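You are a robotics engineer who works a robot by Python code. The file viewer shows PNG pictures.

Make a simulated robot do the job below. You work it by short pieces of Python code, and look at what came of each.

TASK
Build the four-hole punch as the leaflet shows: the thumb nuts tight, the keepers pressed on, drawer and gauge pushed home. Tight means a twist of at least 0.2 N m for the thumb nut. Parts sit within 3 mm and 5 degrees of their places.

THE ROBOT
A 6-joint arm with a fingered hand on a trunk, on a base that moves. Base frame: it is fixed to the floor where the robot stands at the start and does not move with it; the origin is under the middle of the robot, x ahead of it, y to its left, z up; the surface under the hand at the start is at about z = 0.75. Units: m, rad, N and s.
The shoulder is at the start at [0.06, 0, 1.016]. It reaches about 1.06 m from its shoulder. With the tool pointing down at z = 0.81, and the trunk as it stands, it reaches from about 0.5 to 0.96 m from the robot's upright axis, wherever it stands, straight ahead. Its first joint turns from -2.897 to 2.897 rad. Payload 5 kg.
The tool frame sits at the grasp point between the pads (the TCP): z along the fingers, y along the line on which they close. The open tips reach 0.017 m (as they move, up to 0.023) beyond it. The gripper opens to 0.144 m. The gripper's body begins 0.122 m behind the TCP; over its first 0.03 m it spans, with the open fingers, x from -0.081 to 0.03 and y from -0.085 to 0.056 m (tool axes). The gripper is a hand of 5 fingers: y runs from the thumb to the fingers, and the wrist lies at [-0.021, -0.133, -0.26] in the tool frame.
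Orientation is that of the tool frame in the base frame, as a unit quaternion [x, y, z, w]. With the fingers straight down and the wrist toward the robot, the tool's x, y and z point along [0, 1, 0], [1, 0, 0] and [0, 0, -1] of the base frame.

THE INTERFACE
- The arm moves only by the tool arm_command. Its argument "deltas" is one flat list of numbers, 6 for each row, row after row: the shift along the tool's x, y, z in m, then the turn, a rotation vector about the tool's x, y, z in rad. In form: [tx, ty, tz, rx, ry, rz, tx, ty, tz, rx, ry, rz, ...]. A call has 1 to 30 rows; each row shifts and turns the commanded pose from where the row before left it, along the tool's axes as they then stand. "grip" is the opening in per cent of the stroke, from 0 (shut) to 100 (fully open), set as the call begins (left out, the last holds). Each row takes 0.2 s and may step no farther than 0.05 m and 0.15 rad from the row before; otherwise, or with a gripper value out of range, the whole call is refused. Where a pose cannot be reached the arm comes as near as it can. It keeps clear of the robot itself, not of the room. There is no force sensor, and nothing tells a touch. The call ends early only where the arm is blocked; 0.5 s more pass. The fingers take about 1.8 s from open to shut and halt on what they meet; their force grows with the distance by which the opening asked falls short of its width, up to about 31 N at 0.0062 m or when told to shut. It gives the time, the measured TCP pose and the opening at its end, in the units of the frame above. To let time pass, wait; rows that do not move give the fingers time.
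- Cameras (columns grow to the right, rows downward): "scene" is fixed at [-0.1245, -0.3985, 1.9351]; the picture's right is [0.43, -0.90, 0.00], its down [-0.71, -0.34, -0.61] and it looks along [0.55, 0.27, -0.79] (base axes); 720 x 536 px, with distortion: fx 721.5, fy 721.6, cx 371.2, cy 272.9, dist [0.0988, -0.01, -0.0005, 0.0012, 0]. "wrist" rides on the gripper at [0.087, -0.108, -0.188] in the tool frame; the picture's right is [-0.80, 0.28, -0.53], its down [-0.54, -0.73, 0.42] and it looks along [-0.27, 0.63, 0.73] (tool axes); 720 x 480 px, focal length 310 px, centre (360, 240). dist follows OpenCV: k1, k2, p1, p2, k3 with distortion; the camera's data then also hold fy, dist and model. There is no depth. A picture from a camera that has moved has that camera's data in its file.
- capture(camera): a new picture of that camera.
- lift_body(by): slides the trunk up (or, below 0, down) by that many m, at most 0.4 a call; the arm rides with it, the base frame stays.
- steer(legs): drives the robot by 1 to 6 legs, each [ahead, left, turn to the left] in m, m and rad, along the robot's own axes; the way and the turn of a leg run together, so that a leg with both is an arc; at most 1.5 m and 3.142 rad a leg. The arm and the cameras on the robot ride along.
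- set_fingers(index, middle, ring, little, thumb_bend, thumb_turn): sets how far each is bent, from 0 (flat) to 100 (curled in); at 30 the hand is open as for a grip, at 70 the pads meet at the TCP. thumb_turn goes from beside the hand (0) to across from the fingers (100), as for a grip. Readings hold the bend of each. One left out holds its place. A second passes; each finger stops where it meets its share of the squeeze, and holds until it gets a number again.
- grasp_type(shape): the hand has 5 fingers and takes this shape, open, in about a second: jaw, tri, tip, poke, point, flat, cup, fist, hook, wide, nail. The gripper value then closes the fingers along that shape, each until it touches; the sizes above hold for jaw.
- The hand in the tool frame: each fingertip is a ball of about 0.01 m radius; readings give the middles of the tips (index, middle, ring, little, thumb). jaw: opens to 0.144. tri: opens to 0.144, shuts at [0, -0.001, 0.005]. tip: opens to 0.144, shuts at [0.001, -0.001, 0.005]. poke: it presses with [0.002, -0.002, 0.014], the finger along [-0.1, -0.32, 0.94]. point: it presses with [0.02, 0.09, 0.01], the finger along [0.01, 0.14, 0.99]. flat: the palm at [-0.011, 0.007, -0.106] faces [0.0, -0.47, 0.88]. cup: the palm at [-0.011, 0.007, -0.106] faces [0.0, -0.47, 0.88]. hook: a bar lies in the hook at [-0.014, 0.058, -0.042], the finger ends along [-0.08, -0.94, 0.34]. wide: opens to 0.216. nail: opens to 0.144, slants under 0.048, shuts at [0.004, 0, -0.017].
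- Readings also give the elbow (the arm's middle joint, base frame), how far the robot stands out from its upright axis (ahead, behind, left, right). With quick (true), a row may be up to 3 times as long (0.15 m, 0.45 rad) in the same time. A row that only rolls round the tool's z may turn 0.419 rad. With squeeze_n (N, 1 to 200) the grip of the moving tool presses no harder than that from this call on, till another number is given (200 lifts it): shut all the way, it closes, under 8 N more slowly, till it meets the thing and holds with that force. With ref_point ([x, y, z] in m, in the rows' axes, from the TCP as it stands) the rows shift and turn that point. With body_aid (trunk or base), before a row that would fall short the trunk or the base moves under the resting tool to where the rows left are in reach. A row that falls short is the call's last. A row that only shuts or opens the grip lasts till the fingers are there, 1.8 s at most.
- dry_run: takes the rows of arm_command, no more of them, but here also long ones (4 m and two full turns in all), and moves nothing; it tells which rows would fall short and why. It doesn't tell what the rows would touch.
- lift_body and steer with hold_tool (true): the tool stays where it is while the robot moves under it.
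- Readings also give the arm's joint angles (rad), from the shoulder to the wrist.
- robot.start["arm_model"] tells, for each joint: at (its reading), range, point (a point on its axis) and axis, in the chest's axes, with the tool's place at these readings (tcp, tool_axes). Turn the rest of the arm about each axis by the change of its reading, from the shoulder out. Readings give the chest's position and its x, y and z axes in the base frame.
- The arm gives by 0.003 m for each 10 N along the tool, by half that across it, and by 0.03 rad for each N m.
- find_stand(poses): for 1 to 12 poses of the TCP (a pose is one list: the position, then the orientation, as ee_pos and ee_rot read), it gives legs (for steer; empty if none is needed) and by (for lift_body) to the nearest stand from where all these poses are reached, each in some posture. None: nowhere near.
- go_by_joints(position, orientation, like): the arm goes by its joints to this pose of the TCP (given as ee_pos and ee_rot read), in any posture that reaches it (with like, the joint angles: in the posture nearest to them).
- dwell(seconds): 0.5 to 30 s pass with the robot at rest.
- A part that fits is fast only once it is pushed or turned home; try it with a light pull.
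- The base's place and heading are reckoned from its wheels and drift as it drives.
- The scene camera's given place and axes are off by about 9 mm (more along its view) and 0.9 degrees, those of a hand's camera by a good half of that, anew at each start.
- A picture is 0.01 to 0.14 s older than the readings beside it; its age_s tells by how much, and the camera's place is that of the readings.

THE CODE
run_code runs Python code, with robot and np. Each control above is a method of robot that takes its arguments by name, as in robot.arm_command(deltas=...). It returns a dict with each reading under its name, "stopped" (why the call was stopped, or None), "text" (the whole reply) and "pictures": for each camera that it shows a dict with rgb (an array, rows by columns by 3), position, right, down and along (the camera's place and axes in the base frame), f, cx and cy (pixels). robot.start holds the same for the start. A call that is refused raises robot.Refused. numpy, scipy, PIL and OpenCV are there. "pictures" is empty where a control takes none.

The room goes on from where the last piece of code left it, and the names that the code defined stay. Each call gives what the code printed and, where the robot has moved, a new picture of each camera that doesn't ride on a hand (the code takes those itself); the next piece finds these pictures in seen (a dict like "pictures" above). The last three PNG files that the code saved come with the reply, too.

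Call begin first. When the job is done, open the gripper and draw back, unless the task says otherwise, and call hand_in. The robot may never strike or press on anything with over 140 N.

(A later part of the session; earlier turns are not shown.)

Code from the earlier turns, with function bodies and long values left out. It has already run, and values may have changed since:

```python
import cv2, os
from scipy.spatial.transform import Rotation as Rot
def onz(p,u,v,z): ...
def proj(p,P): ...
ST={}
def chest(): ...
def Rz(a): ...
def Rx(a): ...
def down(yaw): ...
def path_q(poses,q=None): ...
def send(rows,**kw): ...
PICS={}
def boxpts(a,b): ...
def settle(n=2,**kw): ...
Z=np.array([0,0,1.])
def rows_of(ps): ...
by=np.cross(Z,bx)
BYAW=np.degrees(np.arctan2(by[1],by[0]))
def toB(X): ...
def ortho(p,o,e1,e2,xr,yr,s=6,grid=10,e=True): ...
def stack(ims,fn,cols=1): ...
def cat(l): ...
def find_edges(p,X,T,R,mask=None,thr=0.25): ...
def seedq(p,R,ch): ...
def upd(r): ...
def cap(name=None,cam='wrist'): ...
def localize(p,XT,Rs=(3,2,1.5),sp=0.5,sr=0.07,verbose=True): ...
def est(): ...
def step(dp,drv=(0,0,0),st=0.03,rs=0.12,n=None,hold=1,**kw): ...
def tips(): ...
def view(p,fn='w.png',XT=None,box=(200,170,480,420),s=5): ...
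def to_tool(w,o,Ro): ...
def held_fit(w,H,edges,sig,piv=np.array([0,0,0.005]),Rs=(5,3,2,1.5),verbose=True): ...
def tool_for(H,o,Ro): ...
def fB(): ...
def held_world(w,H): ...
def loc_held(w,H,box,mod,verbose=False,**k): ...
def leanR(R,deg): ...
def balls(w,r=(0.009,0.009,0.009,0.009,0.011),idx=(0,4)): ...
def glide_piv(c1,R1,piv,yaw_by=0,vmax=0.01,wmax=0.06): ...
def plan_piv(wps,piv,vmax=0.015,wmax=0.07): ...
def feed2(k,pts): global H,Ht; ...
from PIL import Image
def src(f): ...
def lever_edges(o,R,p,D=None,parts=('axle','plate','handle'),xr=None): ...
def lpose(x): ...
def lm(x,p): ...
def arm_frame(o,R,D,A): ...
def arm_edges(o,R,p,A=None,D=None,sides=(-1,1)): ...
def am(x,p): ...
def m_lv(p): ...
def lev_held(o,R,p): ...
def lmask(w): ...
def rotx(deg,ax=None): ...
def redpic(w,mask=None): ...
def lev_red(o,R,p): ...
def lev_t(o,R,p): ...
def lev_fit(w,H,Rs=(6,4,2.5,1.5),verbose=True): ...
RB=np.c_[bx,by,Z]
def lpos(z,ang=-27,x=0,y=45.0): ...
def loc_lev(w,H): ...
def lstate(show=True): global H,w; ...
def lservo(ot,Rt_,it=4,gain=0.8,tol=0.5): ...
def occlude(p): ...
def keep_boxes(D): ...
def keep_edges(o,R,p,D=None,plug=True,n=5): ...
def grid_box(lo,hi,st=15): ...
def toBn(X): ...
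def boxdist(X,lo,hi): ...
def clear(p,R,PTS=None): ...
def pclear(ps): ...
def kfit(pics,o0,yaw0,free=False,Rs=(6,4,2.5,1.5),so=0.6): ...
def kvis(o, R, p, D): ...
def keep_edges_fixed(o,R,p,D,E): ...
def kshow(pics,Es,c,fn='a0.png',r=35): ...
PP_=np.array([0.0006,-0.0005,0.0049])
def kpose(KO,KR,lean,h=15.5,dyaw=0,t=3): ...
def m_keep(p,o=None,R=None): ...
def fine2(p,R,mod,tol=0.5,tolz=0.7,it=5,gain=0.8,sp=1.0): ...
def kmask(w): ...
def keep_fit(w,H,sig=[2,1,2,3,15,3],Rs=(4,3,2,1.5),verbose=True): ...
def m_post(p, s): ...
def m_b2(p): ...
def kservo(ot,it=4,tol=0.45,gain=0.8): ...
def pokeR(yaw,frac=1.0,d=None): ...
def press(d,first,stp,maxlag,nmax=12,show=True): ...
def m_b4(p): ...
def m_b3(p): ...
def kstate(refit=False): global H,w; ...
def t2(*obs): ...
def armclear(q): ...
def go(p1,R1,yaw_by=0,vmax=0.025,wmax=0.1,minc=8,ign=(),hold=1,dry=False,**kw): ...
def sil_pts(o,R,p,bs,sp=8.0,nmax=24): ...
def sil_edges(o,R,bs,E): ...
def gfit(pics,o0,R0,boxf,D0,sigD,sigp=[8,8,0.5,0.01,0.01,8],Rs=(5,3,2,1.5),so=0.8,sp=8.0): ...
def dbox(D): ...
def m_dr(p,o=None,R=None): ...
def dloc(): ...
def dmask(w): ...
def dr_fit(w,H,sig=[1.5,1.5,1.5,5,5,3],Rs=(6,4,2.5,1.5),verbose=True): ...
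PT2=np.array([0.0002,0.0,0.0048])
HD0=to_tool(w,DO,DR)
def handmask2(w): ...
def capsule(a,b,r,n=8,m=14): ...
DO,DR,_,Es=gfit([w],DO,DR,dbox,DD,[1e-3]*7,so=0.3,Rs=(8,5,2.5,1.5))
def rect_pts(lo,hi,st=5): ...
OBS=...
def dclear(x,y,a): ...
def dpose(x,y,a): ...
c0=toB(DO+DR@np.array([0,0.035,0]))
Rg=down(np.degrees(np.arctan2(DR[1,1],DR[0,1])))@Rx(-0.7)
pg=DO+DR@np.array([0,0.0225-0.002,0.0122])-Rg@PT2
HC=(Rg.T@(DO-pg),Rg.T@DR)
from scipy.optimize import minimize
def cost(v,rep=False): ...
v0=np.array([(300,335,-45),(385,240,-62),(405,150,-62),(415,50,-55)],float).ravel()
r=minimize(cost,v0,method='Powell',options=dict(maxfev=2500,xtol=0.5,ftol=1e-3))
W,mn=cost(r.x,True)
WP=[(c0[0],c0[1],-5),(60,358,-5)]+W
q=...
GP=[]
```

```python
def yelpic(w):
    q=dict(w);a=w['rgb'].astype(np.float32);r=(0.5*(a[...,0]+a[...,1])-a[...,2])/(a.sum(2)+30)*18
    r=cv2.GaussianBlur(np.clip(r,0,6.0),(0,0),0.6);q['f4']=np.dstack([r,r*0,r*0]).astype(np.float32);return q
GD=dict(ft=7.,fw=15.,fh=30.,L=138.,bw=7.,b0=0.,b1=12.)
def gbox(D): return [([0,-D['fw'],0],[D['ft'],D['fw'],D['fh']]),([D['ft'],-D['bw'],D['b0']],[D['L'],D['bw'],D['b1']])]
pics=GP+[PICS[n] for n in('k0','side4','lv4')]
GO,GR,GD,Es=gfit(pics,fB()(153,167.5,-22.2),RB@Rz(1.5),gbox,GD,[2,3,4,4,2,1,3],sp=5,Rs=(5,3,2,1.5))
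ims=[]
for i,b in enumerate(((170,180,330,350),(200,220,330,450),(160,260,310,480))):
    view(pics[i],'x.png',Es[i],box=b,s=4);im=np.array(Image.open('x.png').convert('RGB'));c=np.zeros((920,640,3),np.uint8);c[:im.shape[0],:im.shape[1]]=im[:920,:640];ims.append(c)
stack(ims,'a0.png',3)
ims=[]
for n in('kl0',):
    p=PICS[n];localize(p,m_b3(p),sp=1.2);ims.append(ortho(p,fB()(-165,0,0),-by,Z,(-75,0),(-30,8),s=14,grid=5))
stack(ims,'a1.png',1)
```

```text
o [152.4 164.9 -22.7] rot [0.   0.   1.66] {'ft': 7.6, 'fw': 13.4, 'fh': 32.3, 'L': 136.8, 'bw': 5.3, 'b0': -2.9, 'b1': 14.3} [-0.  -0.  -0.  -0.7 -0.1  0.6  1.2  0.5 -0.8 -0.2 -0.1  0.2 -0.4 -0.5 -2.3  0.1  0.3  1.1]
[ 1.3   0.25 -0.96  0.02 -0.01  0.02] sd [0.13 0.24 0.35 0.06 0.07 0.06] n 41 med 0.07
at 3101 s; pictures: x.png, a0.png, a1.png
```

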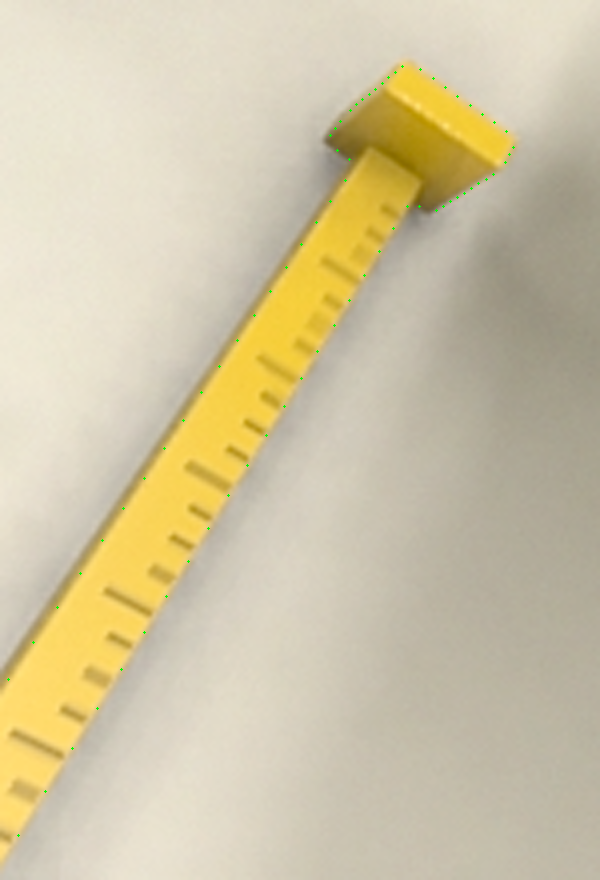

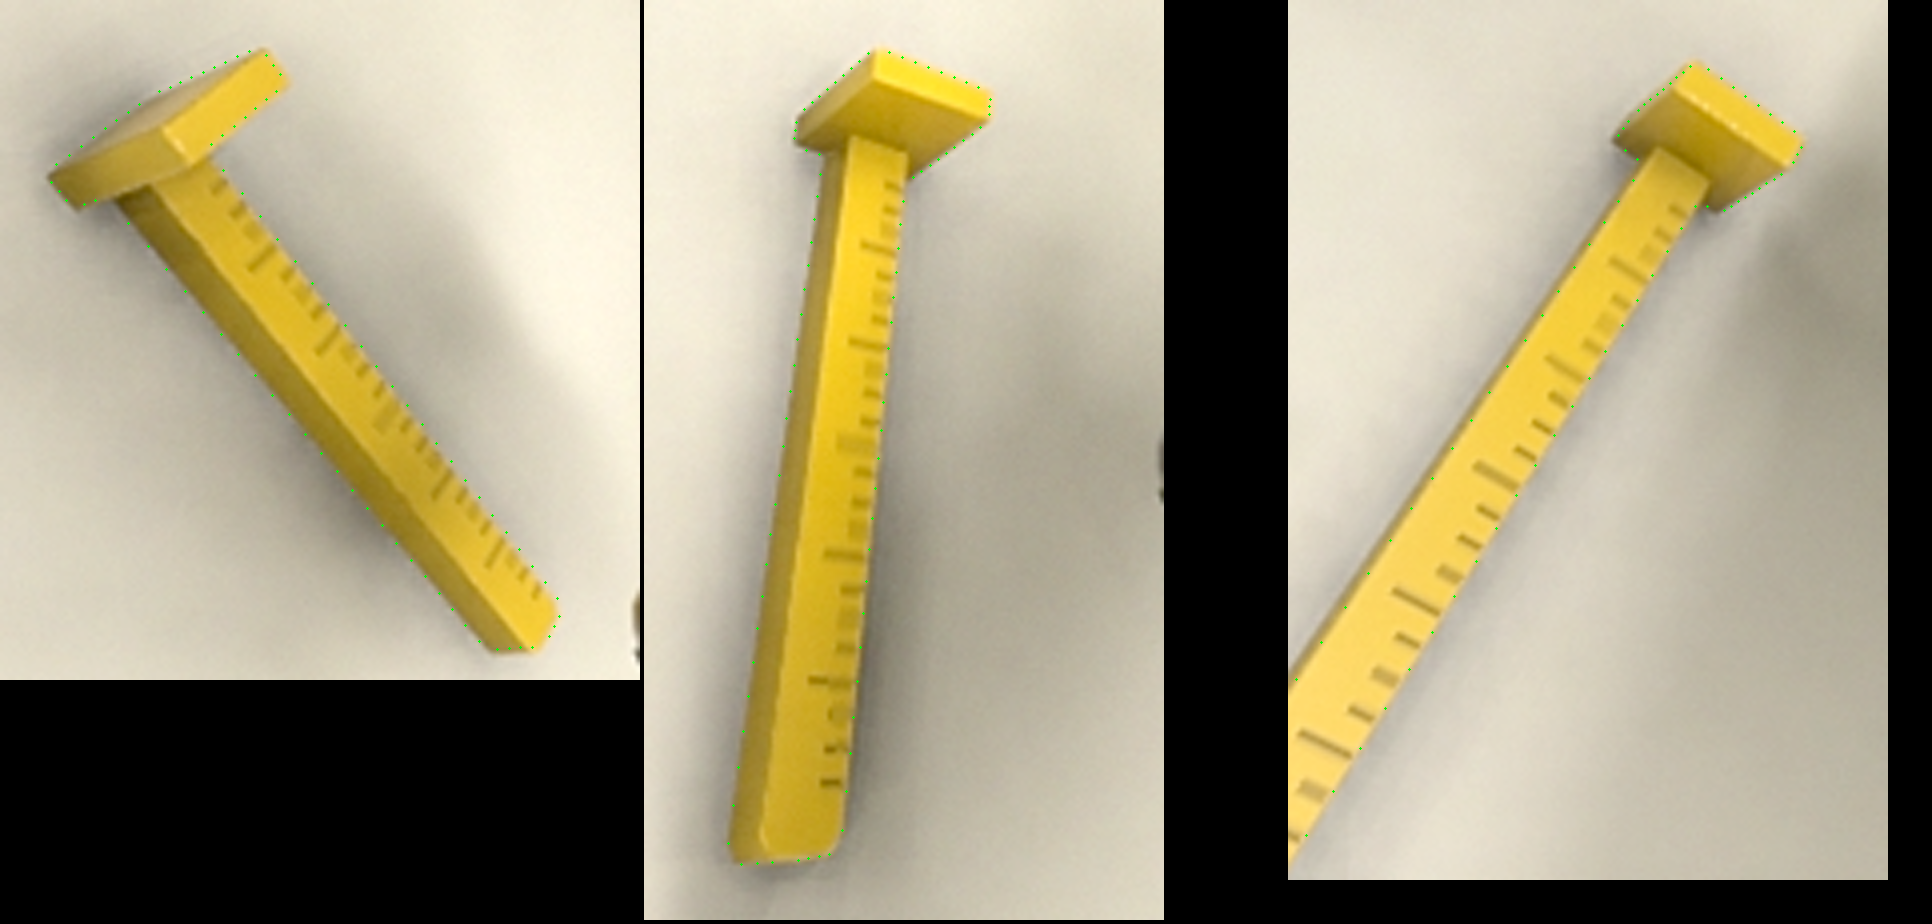

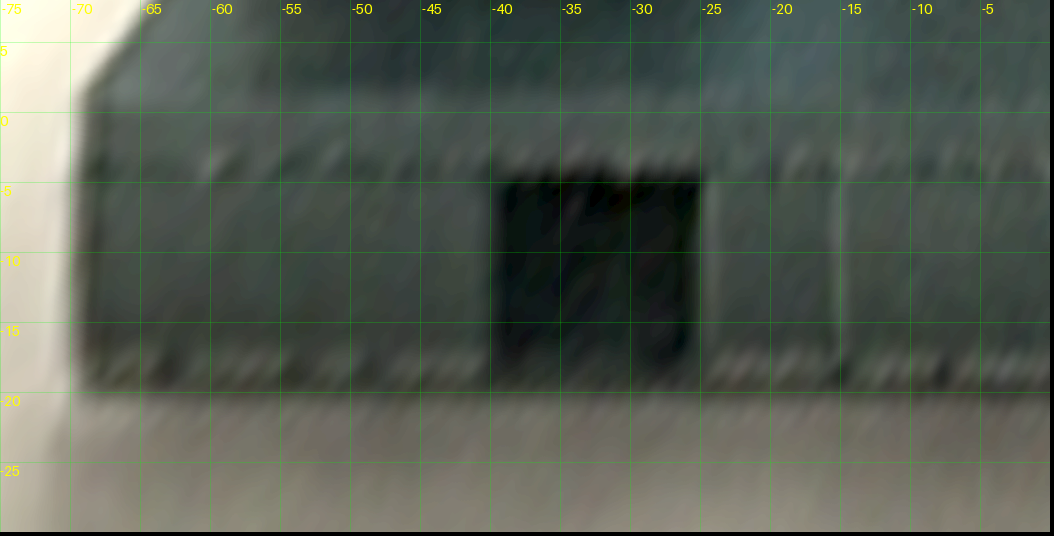

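```python
GD.update(b0=0.,bw=6.3,b1=12.5)
GO,GR,GD,Es=gfit(pics,np.r_[GO[:2],fB()(0,0,-22.2)[2]],GR,gbox,GD,[2,3,4,4,2,1e-3,3],sigp=[5,5,0.2,0.01,0.01,3],sp=5,Rs=(3,2,1.5,1.5),so=0.6)
def m_ga(p,o=None,R=None):
    o=GO if o is None else o;R=GR if R is None else R
    return sil_edges(o,R,gbox(GD),sil_pts(o,R,p,gbox(GD),sp=5))
def gpose(o,R,dyaw,lean=0,t=4,h=22.0):
    yaw=np.degrees(np.arctan2(R[1,1],R[0,1]))+dyaw;Rg=leanR(down(yaw),lean)@Rx(-t)
    return o+R@np.array([GD['ft']/2,0,h])*1e-3-Rg@PP_,Rg
for dy in(90,-90):
    for nm,o,R in(('pick',GO,GR),('mid',fB()(-80,122,-15),RB),('park',fB()(-290,110,-22),RB),('line',fB()(-306,32.5,-22),RB),('in',fB()(-260,32.5,-20),RB)):
        pg,Rg=gpose(o,R,dy);q,e=seedq(pg,Rg,chest());print(dy,nm,np.round(q,2),round(e,4),{k:round(float(v)) for k,v in clear(pg,Rg).items()},round(armclear(q)))
p=PICS['lv2'];print([np.round(toB(onz(p,u,v,0.751))) for u,v in((0,168),(100,106),(200,44))])
p=PICS['lv4'];print([np.round(toB(onz(p,u,v,0.751))) for u,v in((5,31),(200,74),(355,107))])
```

```text
o [152.6 164.7 -22.3] rot [0.   0.   1.57] {'ft': 7.4, 'fw': 13.6, 'fh': 32.8, 'L': 137.0, 'bw': 6.6, 'b0': -0.0, 'b1': 11.7} [-0.   0.  -0.  -0.   0.  -0.4  0.1 -0.2  0.4  0.2 -0.1 -0.2 -0.5 -0.1 -0.5  0.2  0.5  0.3]
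90 pick [ 0.39  0.61  0.    1.44  0.36  1.44 -2.32] 0.0 {'wall': 247, 'leaf': 192, 'stand': 232, 'handle': 125, 'table': 10} 135
90 mid [ 0.    0.61  0.    1.43  0.52  1.13 -1.92] 0.0 {'wall': 292, 'leaf': 394, 'stand': 416, 'handle': 3, 'table': 18} 77
90 park [-0.28  0.95  0.    0.86  0.38  1.11 -1.49] 0.0 {'wall': 304, 'leaf': 585, 'stand': 597, 'handle': 73, 'table': 11} 57
90 line [-0.37  0.77  0.    1.17  0.48  0.92 -1.46] 0.0 {'wall': 382, 'leaf': 628, 'stand': 630, 'handle': 88, 'table': 11} 63
90 in [-0.32  0.67  0.    1.33  0.54  0.91 -1.56] 0.0 {'wall': 382, 'leaf': 588, 'stand': 590, 'handle': 44, 'table': 13} 44
-90 pick [-0.1   0.69  0.    1.31 -1.21  1.85  1.62] 0.0 {'wall': 217, 'leaf': 266, 'stand': 262, 'handle': 65, 'table': 10} 71
-90 mid [-0.4   1.24  0.    0.34 -1.84  2.86  0.94] 0.0 {'wall': 258, 'leaf': 500, 'stand': 498, 'handle': 23, 'table': 18} 23
-90 park [-0.58  1.31  0.    0.21 -1.47  2.53  1.4 ] 0.113 {'wall': 269, 'leaf': 707, 'stand': 706, 'handle': 174, 'table': 11} 69
-90 line [-0.66  1.31  0.    0.21 -1.6   2.74  1.31] 0.0939 {'wall': 347, 'leaf': 739, 'stand': 739, 'handle': 190, 'table': 11} 106
-90 in [-0.63  1.29  0.    0.24 -1.73  2.86  1.17] 0.0649 {'wall': 347, 'leaf': 696, 'stand': 695, 'handle': 144, 'table': 13} 94
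[array([-307.,  158.,  -22.]), array([-309.,  276.,  -22.]), array([-314.,  474.,  -22.])]
[array([-297.,   12.,  -22.]), array([-304.,  196.,  -22.]), array([-316.,  473.,  -22.])]
at 3101 s; pictures: none, as the robot has not moved
```

```python
pg,Rg=gpose(GO,GR,90,h=26.5)
settle(1,grip=15,squeeze_n=8)
go(pg+[0,0,0.03],Rg,minc=15)
w=fine2(pg+[0,0,0.014],Rg,m_ga,it=2)
step([0,0,-0.013],st=0.005)
w=fine2(pg,Rg,m_ga,it=3)
HG0=to_tool(w,GO,GR);PICS['gg0']=w
view(w,'a0.png',cat([m_ga(w),balls(w)]),box=(220,230,440,480),s=4)
```

```text
go n 4 e 0.0000 dq 0.07 q5 1.50 {'wall': 200, 'leaf': 188, 'stand': 243, 'handle': 125, 'table': 45, 'arm': 158}
fine2 2 err B [-0.36 -0.36  0.34] [ 0.08 -0.09  0.25] vis-est [ 0.8 -0.9 -1.3]
fine2 3 err B [-0.31  0.3   0.54] [-0.35 -0.22  0.21] vis-est [ 0.9 -0.7 -1.4]
at 3106 s; pictures: scene, a0.png
```

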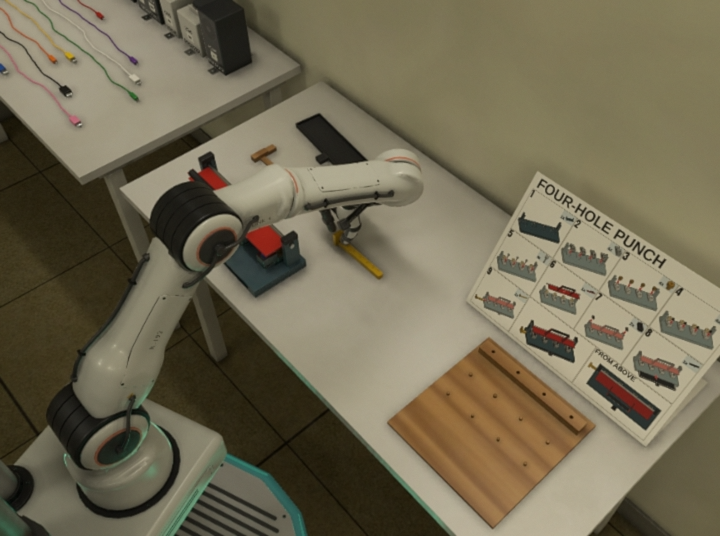

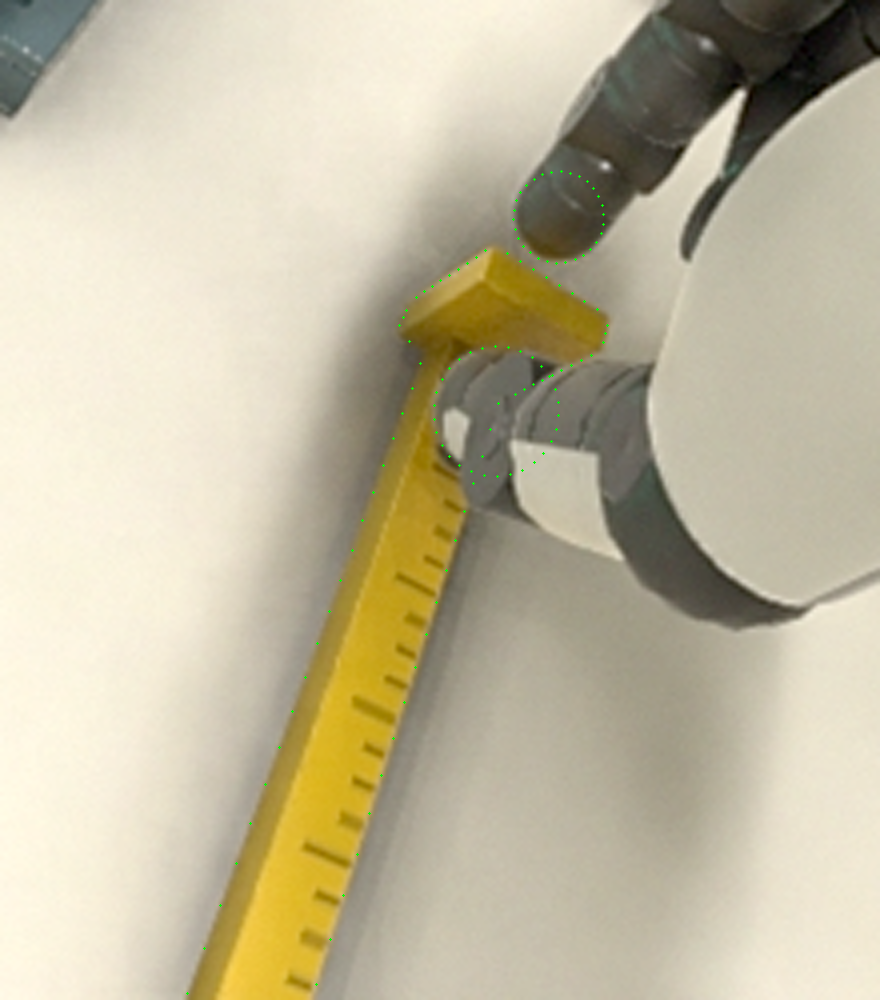

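```python
def ga_fit(w,H,sig=[1.5,1.5,1.5,6,4,4],Rs=(8,4,2.5,1.5),verbose=True):
    q=dict(w);q['mask']=kmask(w)
    for Rr in(Rs[:2],Rs[2:]):
        o,R=held_world(w,H);E=sil_pts(o,R,w,gbox(GD),sp=4,nmax=30)
        H,XT=held_fit(q,H,lambda o,R,p:sil_edges(o,R,gbox(GD),E),sig,Rs=Rr,verbose=False)
    if verbose:
        c=np.array([0.0037,0,0.0265]);p0=HG0[0]+HG0[1]@c;p1=H[0]+H[1]@c
        print('in hand: shift',np.round((p1-p0)@HG0[1]*1e3,1),'turn',np.round(np.degrees(Rot.from_matrix(HG0[1].T@H[1]).as_rotvec()),2),'w',ST['gripper_width'],'t',ST['t'])
    return H,XT
settle(2,grip=9,squeeze_n=5);settle(4,grip=0,squeeze_n=5);settle(3,grip=0,squeeze_n=10);print(ST['gripper_width'],tips())
w1=cap('gg1');H,E=ga_fit(w1,HG0)
step([0,0,0.008],st=0.002,hold=2)
w=cap('gg2');H,E=ga_fit(w,H)
settle(15);w=cap('gg3');H,E=ga_fit(w,H)
view(w,'a0.png',E,box=(220,230,440,480),s=4)
```

```text
0.004 [[2.1, 10.7, 6.4], [-11.9, -2.3, -82.1], [0.0, -13.4, 3.8]]
in hand: shift [-0.4 -0.3  1.2] turn [-0.61 -0.78  2.93] w 0.004 t 3110.5
in hand: shift [ 0.1 -0.7  1.8] turn [-1.04 -0.28  3.91] w 0.0038 t 3111.9
in hand: shift [ 0.5 -0.9  2.3] turn [-1.16  0.42  3.75] w 0.0038 t 3115.0
at 3115 s; pictures: scene, a0.png
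```

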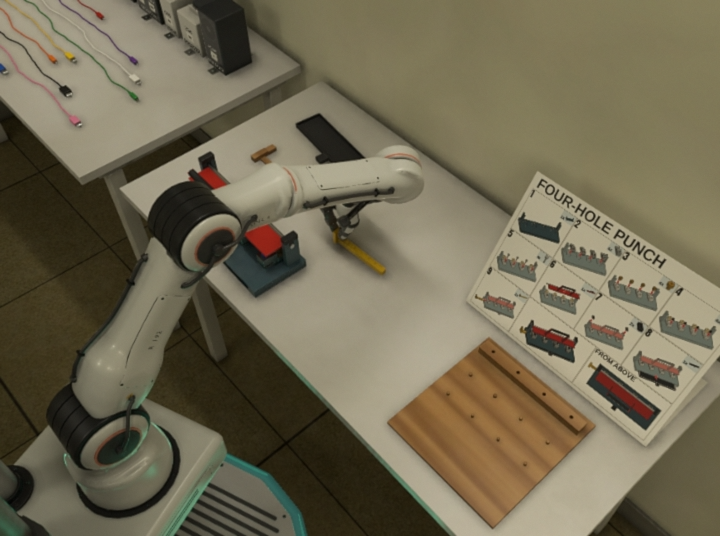

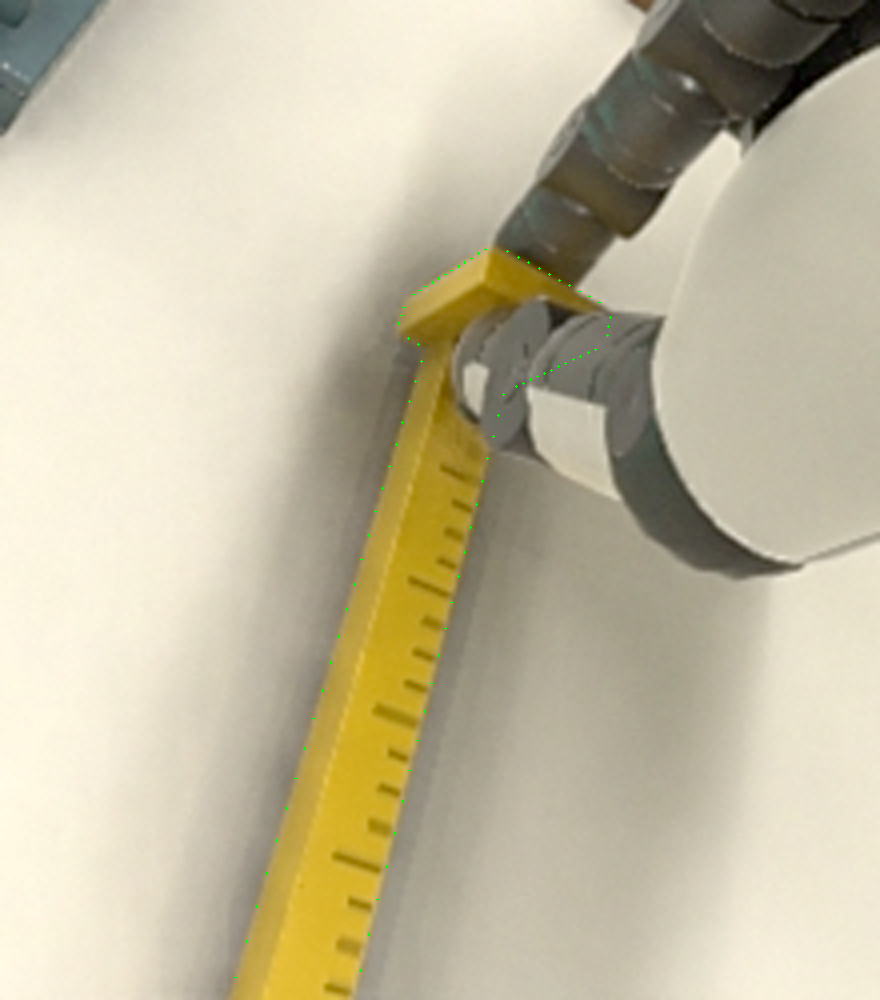

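```python
H,E=ga_fit(w,HG0,sig=[1,1,1,6,4,4]);H,E=ga_fit(w,H,sig=[.5,.5,.5,3,3,3],Rs=(2.5,2,1.5,1.5))
p0,R0=est();o=p0+R0@H[0]
wp=[]
for xyz in((140,165,22),(-262,160,22),(-268,112,0)):
    pt,Rt_=tool_for(H,fB()(*xyz),RB);wp.append((fB()(*xyz),Rt_))
ps,info,qs=plan_piv(wp,H[0],vmax=0.02,wmax=0.04);print(info,pclear(ps),min(armclear(q) for q in qs))
assert 'err 0.000' in info and pclear(ps)['handle']>25 and min(armclear(q) for q in qs)>25
send(rows_of(ps)+[np.zeros(6)]*2)
w=cap('cur');H,E=ga_fit(w,H,sig=[.7,.7,.7,6,4,4])
GBOX=np.vstack([boxpts(*b) for b in gbox(GD)])*1e-3
x=loc_held(w,H,GBOX,m_b3,verbose=True,sp=1.2);o,R=held_world(w,H);print(np.round(toB(o),1),np.round(np.degrees(Rot.from_matrix(RB.T@R).as_rotvec()),2))
view(w,'a0.png',cat([E,m_b3(w)]),box=(0,0,720,480),s=2)
```

```text
in hand: shift [-0.5 -0.3  1. ] turn [-1.62 -0.37  3.42] w 0.0038 t 3115.0
in hand: shift [-0.5 -0.3  1.1] turn [-1.59 -0.29  3.45] w 0.0038 t 3115.0
n 42 err 0.0000 dq 0.09 minq5 1.02 {'wall': 248, 'leaf': 199, 'stand': 236, 'handle': 41, 'table': 25} 82.78982450921251
in hand: shift [ 3.  -1.7 -2.5] turn [ 5.12 -5.16  0.05] w 0.0026 t 3125.0
[0. 0. 0. 0. 0. 0.] sd [1.2  1.2  1.2  0.07 0.07 0.07] n 0 med nan
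[-263.1  113.8   -4.7] [ 6.54 -4.97 -3.59]
at 3125 s; pictures: scene, a0.png
```

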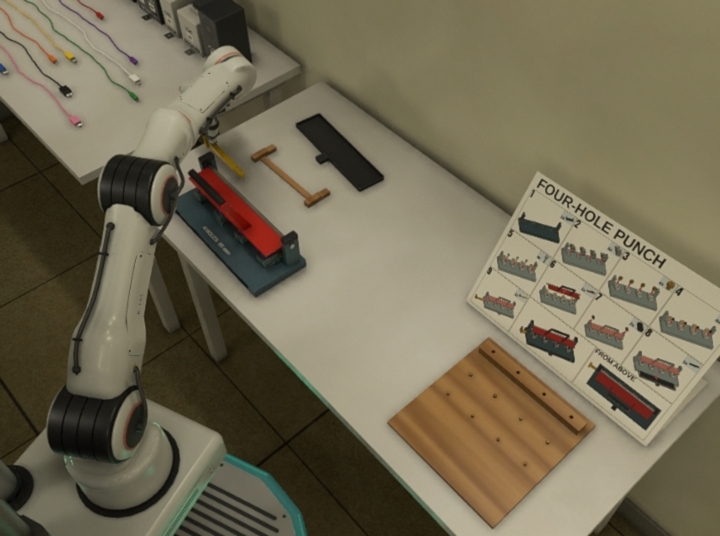

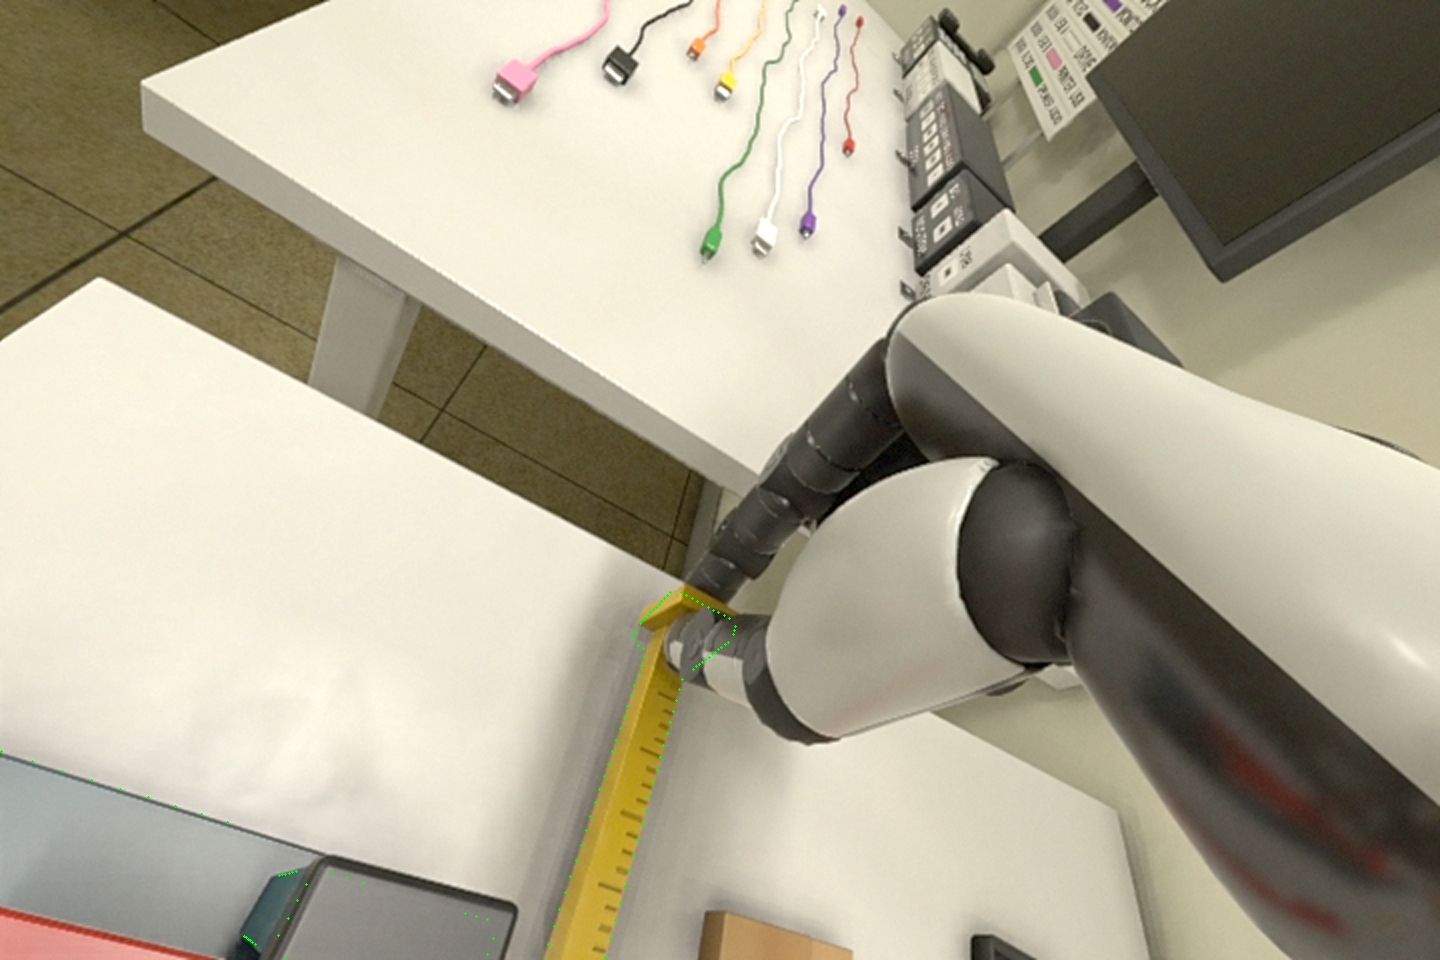

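```python
Hb=ga_fit(PICS['gg2'],HG0,sig=[1,1,1,6,4,4])[0]
best=None
for pit in(0,4,8):
    dR=Rot.from_rotvec(np.radians(pit)*Hb[1][:,1]).as_matrix();c=Hb[0]+Hb[1]@np.array([0.0037,0,0.0265]);Hi=(c+dR@(Hb[0]-c),dR@Hb[1])
    Hn,E=ga_fit(w,Hi,sig=[.7,.7,.7,6,4,4],Rs=(4,3,2,1.5))
    q=dict(w);q['mask']=kmask(w);e,n,wt=find_edges(q,*E,1.5);d=np.abs(((e-proj(w,E[0]))*n).sum(1));sc=((d<0.5)*wt).sum();print(pit,sc)
    if best is None or sc>best[0]: best=(sc,Hn,E)
_,H,E=best
ims=[]
for p,e in((PICS['gg3'],None),(w,E)):
    view(p,'x.png',e,box=(260,270,400,420),s=5);ims.append(np.array(Image.open('x.png').convert('RGB')))
stack(ims,'a0.png',2)
o,R=held_world(w,H);print(np.round(toB(o),1),np.round(toB(o+R[:,0]*0.137),1),tips())
```

```text
in hand: shift [-0.4 -0.3  1.1] turn [-1.43 -0.4   3.88] w 0.0026 t 3125.0
in hand: shift [-0.1 -0.5 -0. ] turn [-1.17  3.92  6.71] w 0.0026 t 3125.0
0 21.07423
in hand: shift [ 0.1 -0.3  0.1] turn [-1.32  3.22  3.33] w 0.0026 t 3125.0
4 54.832672
in hand: shift [ 0.1 -0.3  0.1] turn [-1.36  3.15  3.28] w 0.0026 t 3125.0
8 55.67495
[-269.9  112.3   -1.7] [-133.1  111.8  -10.1] [[2.2, 10.9, 5.7], [-12.3, -3.7, -82.4], [0.6, -12.0, 3.7]]
at 3125 s; pictures: x.png, a0.png
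```

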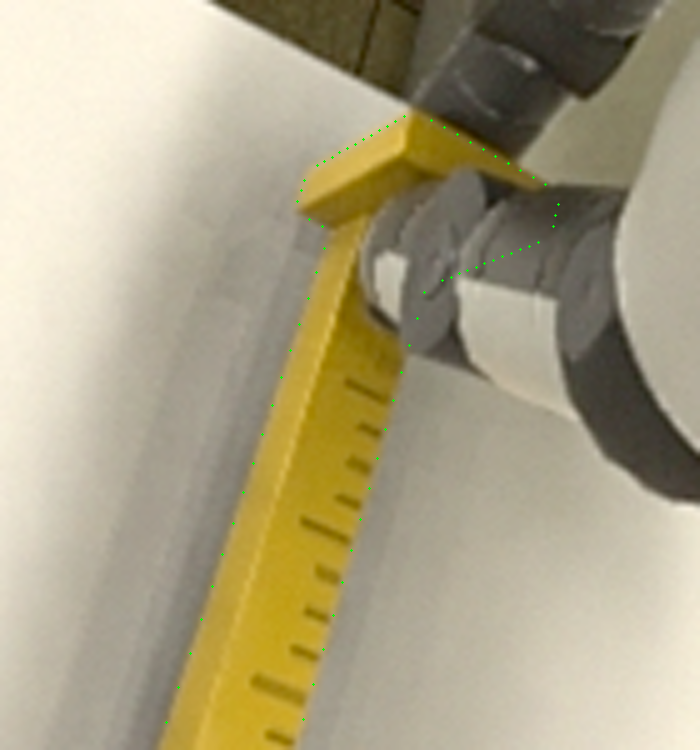

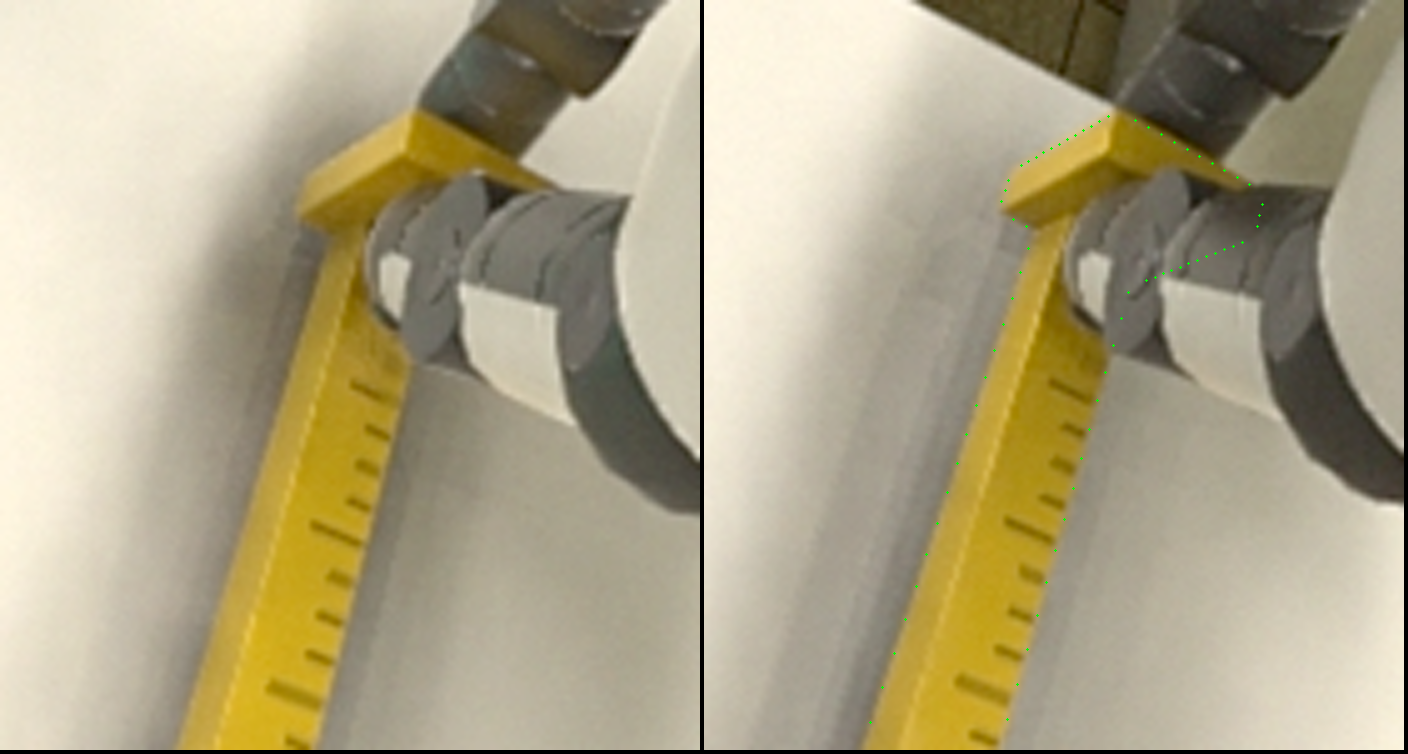

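```python
p0,R0=est();o=p0+R0@H[0]
pt,Rt_=tool_for(H,fB()(-268,112,-17),RB)
glide_piv(fB()(-268,112,-17),Rt_,H[0],vmax=0.008)
p0,R0=est();o=p0+R0@H[0];print(toB(o))
step([0,0,(-21.0-toB(o)[2])*1e-3],st=0.002,hold=2)
w=cap('cur');H,E=ga_fit(w,H,sig=[.7,.7,.7,6,4,4],Rs=(5,3,2,1.5));o,R=held_world(w,H);print(np.round(toB(o),1),np.round(toB(o+R[:,0]*0.137),1))
settle(3,grip=9,squeeze_n=5);settle(2,grip=16)
step([0,0,0.03],st=0.008)
w=cap('gp0')
GO,GR,_,Es=gfit([w],np.r_[o[:2],fB()(0,0,-22.2)[2]],RB,gbox,GD,[1e-3]*7,sigp=[5,5,0.2,0.01,0.01,5],sp=5,so=0.3)
view(w,'a0.png',Es[0],box=(160,200,480,480),s=3)
```

```text
n 4 err 0.0000 dq 0.03 minq5 1.02
[-267.5359  111.8417  -15.5662]
in hand: shift [-0.4 -0.5  0.4] turn [-1.12  2.33  2.78] w 0.0026 t 3127.5
[-267.4  111.4  -21. ] [-130.4  110.7  -18.5]
o [-268.3  111.8  -22.1] rot [-0.   -0.    0.19] {'ft': 7.4, 'fw': 13.6, 'fh': 32.8, 'L': 137.0, 'bw': 6.6, 'b0': -0.0, 'b1': 11.7} [0.  0.  0.3]
at 3132 s; pictures: scene, a0.png
```

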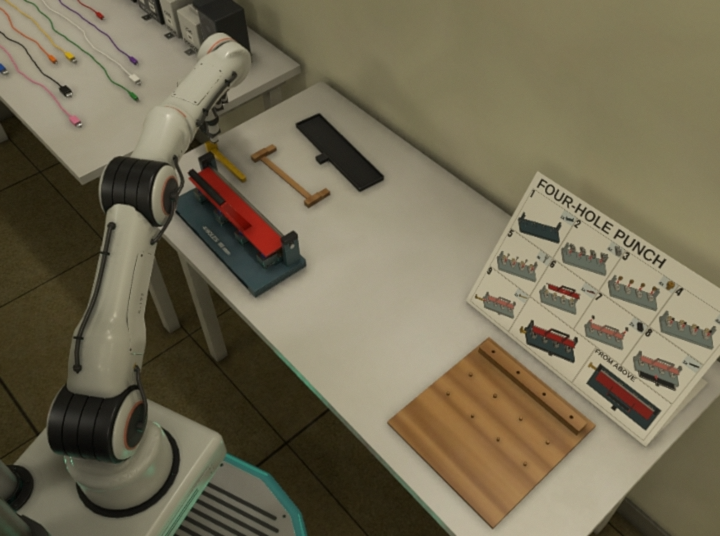

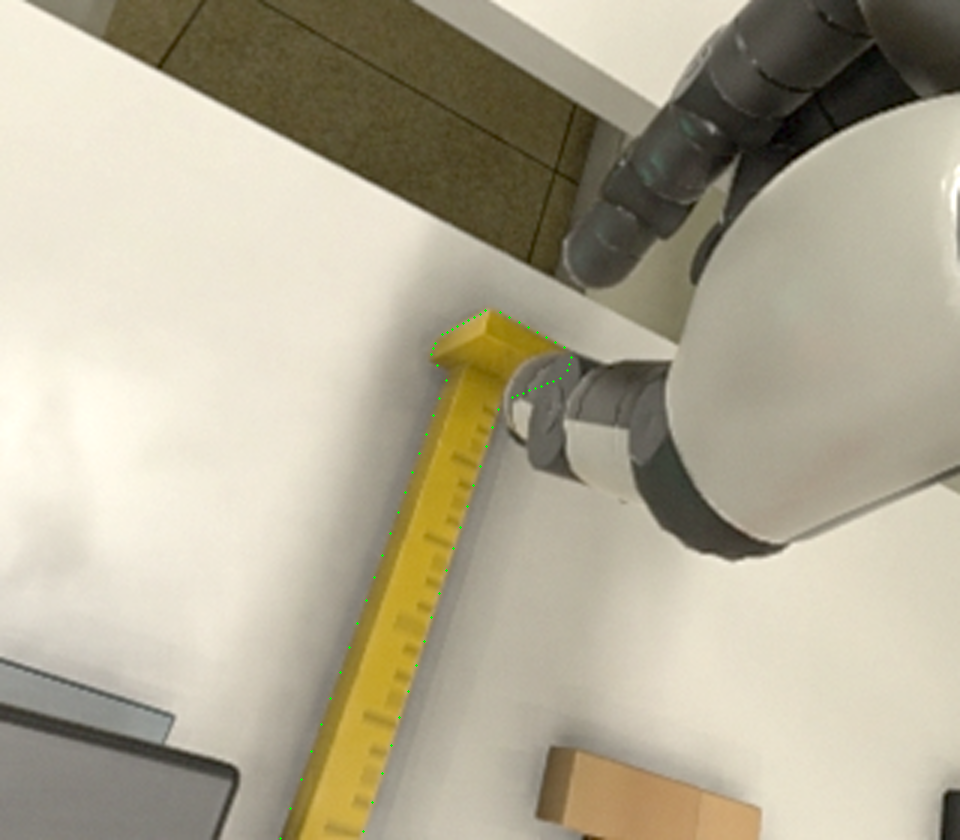

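```python
del OBS['gauge']
go(fB()(-230,200,110),down(BYAW+75),minc=25)
upd(robot.grasp_type(shape='tri'));settle(2,grip=75)
Rg=down(np.degrees(np.arctan2(DR[1,1],DR[0,1])))@Rx(-0.5);pg=DO+DR@np.array([0,0.0225+0.001,0.0122])-Rg@PT2
go(pg+[0,0,0.05],Rg,yaw_by=-80,minc=25)
print(tips())
step([0,0,-0.035],st=0.01)
def m_dr2(p):
    p['mask']=handmask2(p);return m_dr(p)
w=fine2(pg+[0,0,0.008],Rg,m_dr2,it=2)
step([0,0,-0.007],st=0.004)
w=fine2(pg,Rg,m_dr2,it=2,tol=0.8,tolz=0.5)
HD0=to_tool(w,DO,DR)
settle(2,grip=69,squeeze_n=3);settle(7,grip=0,squeeze_n=3);print(ST['gripper_width'],tips())
w=cap('cur');w['mask']=handmask2(w);H,E=dr_fit(w,HD0)
WP=[(c0[0],c0[1],-5),(70,356,-5),(240,340,-5),(280,190,-5),(355,110,0),(355,60,0)]
q=np.array(ST['joint angles'])
for a,b in zip(WP[:-1],WP[1:]):
    L=np.linspace(a,b,15);cs=[dclear(*l) for l in L];ps=[tool_for(HD0,*dpose(*l)) for l in L]
    out=path_q(ps,q);q=out[-1][0];qs=np.array([o[0] for o in out])
    print(np.round(b),{k:round(min(c[k] for c in cs)) for k in OBS},pclear(ps),'e %.4f'%max(o[1] for o in out),np.round(q[[3,5,6]],2))
view(w,'a0.png',E,box=(120,120,520,440),s=3.5)
```

```text
go n 8 e 0.0021 dq 0.23 q5 1.12 {'wall': 203, 'leaf': 552, 'stand': 607, 'handle': 76, 'table': 48, 'arm': 61}
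Traceback (most recent call last):
  File "code284", line 2, in <module>
    go(fB()(-230,200,110),down(BYAW+75),minc=25)
    ~~^^^^^^^^^^^^^^^^^^^^^^^^^^^^^^^^^^^^^^^^^^
  File "code261", line 14, in go
    assert e<1e-3 and dq<0.4 and all(v>=minc for k,v in c.items() if k not in ign)
           ^^^^^^^^^^^^^^^^^^^^^^^^^^^^^^^^^^^^^^^^^^^^^^^^^^^^^^^^^^^^^^^^^^^^^^^
AssertionError
at 3132 s; pictures: none, as the robot has not moved
```

```python
go(fB()(-220,170,110),down(BYAW+65),minc=25)
upd(robot.grasp_type(shape='tri'));settle(2,grip=75)
Rg=down(np.degrees(np.arctan2(DR[1,1],DR[0,1])))@Rx(-0.5);pg=DO+DR@np.array([0,0.0225+0.001,0.0122])-Rg@PT2
go(pg+[0,0,0.05],Rg,yaw_by=-70,minc=25)
print(tips())
step([0,0,-0.035],st=0.01)
def m_dr2(p):
    p['mask']=handmask2(p);return m_dr(p)
w=fine2(pg+[0,0,0.008],Rg,m_dr2,it=2)
step([0,0,-0.007],st=0.004)
w=fine2(pg,Rg,m_dr2,it=2,tol=0.8,tolz=0.5)
HD0=to_tool(w,DO,DR)
settle(2,grip=69,squeeze_n=3);settle(7,grip=0,squeeze_n=3);print(ST['gripper_width'],tips())
w=cap('cur');w['mask']=handmask2(w);H,E=dr_fit(w,HD0)
WP=[(c0[0],c0[1],-5),(70,356,-5),(240,340,-5),(280,190,-5),(355,110,0),(355,60,0)]
q=np.array(ST['joint angles'])
for a,b in zip(WP[:-1],WP[1:]):
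    L=np.linspace(a,b,15);cs=[dclear(*l) for l in L];ps=[tool_for(HD0,*dpose(*l)) for l in L]
    out=path_q(ps,q);q=out[-1][0];qs=np.array([o[0] for o in out])
    print(np.round(b),{k:round(min(c[k] for c in cs)) for k in OBS},pclear(ps),'e %.4f'%max(o[1] for o in out),np.round(q[[3,5,6]],2))
view(w,'a0.png',E,box=(120,120,520,440),s=3.5)
```

```text
go n 7 e 0.0000 dq 0.10 q5 1.09 {'wall': 229, 'leaf': 568, 'stand': 602, 'handle': 76, 'table': 48, 'arm': 96}
go n 20 e 0.0000 dq 0.13 q5 0.85 {'wall': 110, 'leaf': 438, 'stand': 454, 'handle': 123, 'table': 53, 'arm': 92}
[[12.1, 63.5, 6.1], [-12.1, 62.7, 6.0], [0.4, -66.7, 4.5]]
fine2 2 err B [-0.11 -0.35  0.98] [ 0.18 -0.24 -0.06] vis-est [ 0.5 -0.7 -1.3]
fine2 2 err B [-0.01  0.34  1.01] [-0.16 -0.26 -0.13] vis-est [ 0.4  0.4 -1. ]
0.092 [[11.8, 57.3, 5.9], [-12.2, 57.3, 5.9], [0.1, -57.6, 3.8]]
in hand: shift [-0.1  0.4 -0.1] turn [ 0.85 -0.22 -0.17] w 0.092 t 3147.7
[ 70 356  -5] {'rests': 15, 'base': 185, 'leaf': 244, 'tray': 341, 'wall': 79} {'wall': 96, 'leaf': 299, 'stand': 308, 'handle': 147, 'table': 4} e 0.0000 [1.15 0.75 0.55]
[240 340  -5] {'rests': 35, 'base': 190, 'leaf': 74, 'tray': 172, 'wall': 79} {'wall': 96, 'leaf': 129, 'stand': 144, 'handle': 159, 'table': 4} e 0.0000 [1.43 0.53 0.28]
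[280 190  -5] {'rests': 81, 'base': 95, 'leaf': 43, 'tray': 117, 'wall': 95} {'wall': 112, 'leaf': 110, 'stand': 112, 'handle': 92, 'table': 4} e 0.0000 [2.01 0.3  0.4 ]
[355 110   0] {'rests': 103, 'base': 41, 'leaf': 51, 'tray': 45, 'wall': 245} {'wall': 262, 'leaf': 113, 'stand': 103, 'handle': 92, 'table': 4} e 0.0000 [ 2.24  0.25 -0.62]
[355  60   0] {'rests': 182, 'base': 50, 'leaf': 105, 'tray': 45, 'wall': 327} {'wall': 345, 'leaf': 127, 'stand': 119, 'handle': 174, 'table': 4} e 0.0000 [ 2.39  0.24 -0.72]
at 3148 s; pictures: scene, a0.png
```

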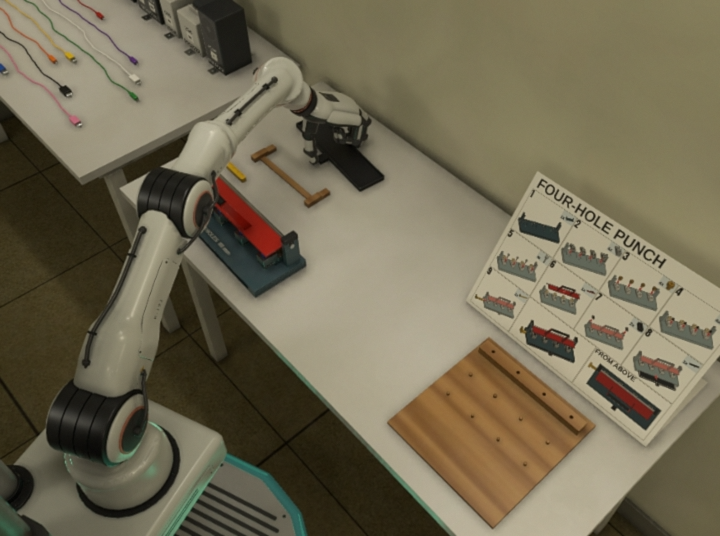

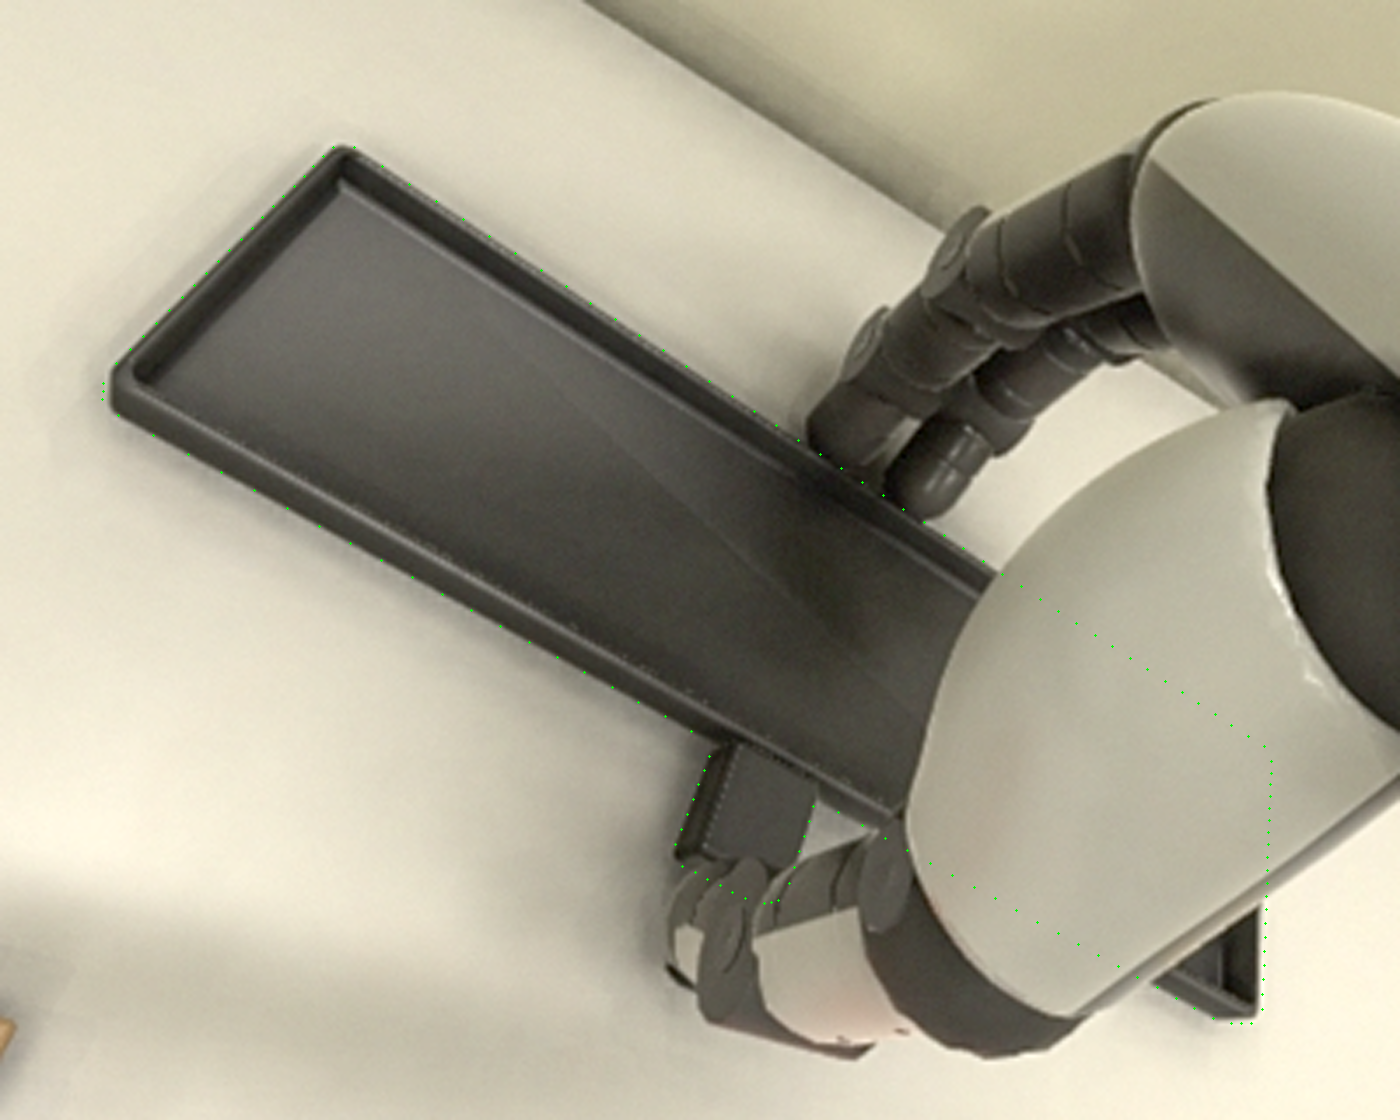

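```python
def dslide(tgt,vmax=0.012,corr=0.0):
    global w,H
    p0,R0=est();o,R=p0+R0@H[0],R0@H[1]
    c=o+R@np.array([0,0.035,0]);a0=np.degrees(np.arctan2((RB.T@R)[1,0],(RB.T@R)[0,0]))
    c1=fB()(tgt[0],tgt[1],0);c1[2]=c[2]+corr*1e-3;R1=Rz(tgt[2]-a0)@R0;piv=R0.T@(c-p0)
    ps,info,qs=plan_piv([(c1,R1)],piv,vmax=vmax,wmax=0.03);pc=pclear(ps)
    cs=[dclear(*l) for l in np.linspace((*toB(c)[:2],a0),tgt,12)];dc={k:round(min(c_[k] for c_ in cs)) for k in OBS}
    print(info,pc,dc);assert 'err 0.000' in info and min(dc.values())>8 and pc['leaf']>20 and pc['handle']>20 and np.abs(np.diff(qs,axis=0)).max()<0.2
    send(rows_of(ps)+[np.zeros(6)])
    w=cap('cur');w['mask']=handmask2(w);H,E=dr_fit(w,H);o,R=held_world(w,H)
    print('centre',np.round(toB(o+R@np.array([0,0.035,0])),1),np.round(np.degrees(Rot.from_matrix(RB.T@R).as_rotvec()),1),tips());return E
step([0,0,-0.0006])
E=dslide((70,358,-5))
view(w,'a0.png',E,box=(120,120,520,440),s=3)
```

```text
n 20 err 0.0000 dq 0.03 minq5 0.75 {'wall': 94, 'leaf': 299, 'stand': 309, 'handle': 147, 'table': 4} {'rests': 16, 'base': 186, 'leaf': 244, 'tray': 341, 'wall': 77}
in hand: shift [-1.   0.5  0.2] turn [ 0.84 -0.3  -0.68] w 0.0918 t 3152.5
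centre [ 69.  357.1 -21.1] [ 0.9 -0.3 -5.6] [[11.8, 57.3, 5.9], [-12.2, 57.3, 5.9], [0.5, -56.7, 4.1]]
at 3153 s; pictures: scene, a0.png
```

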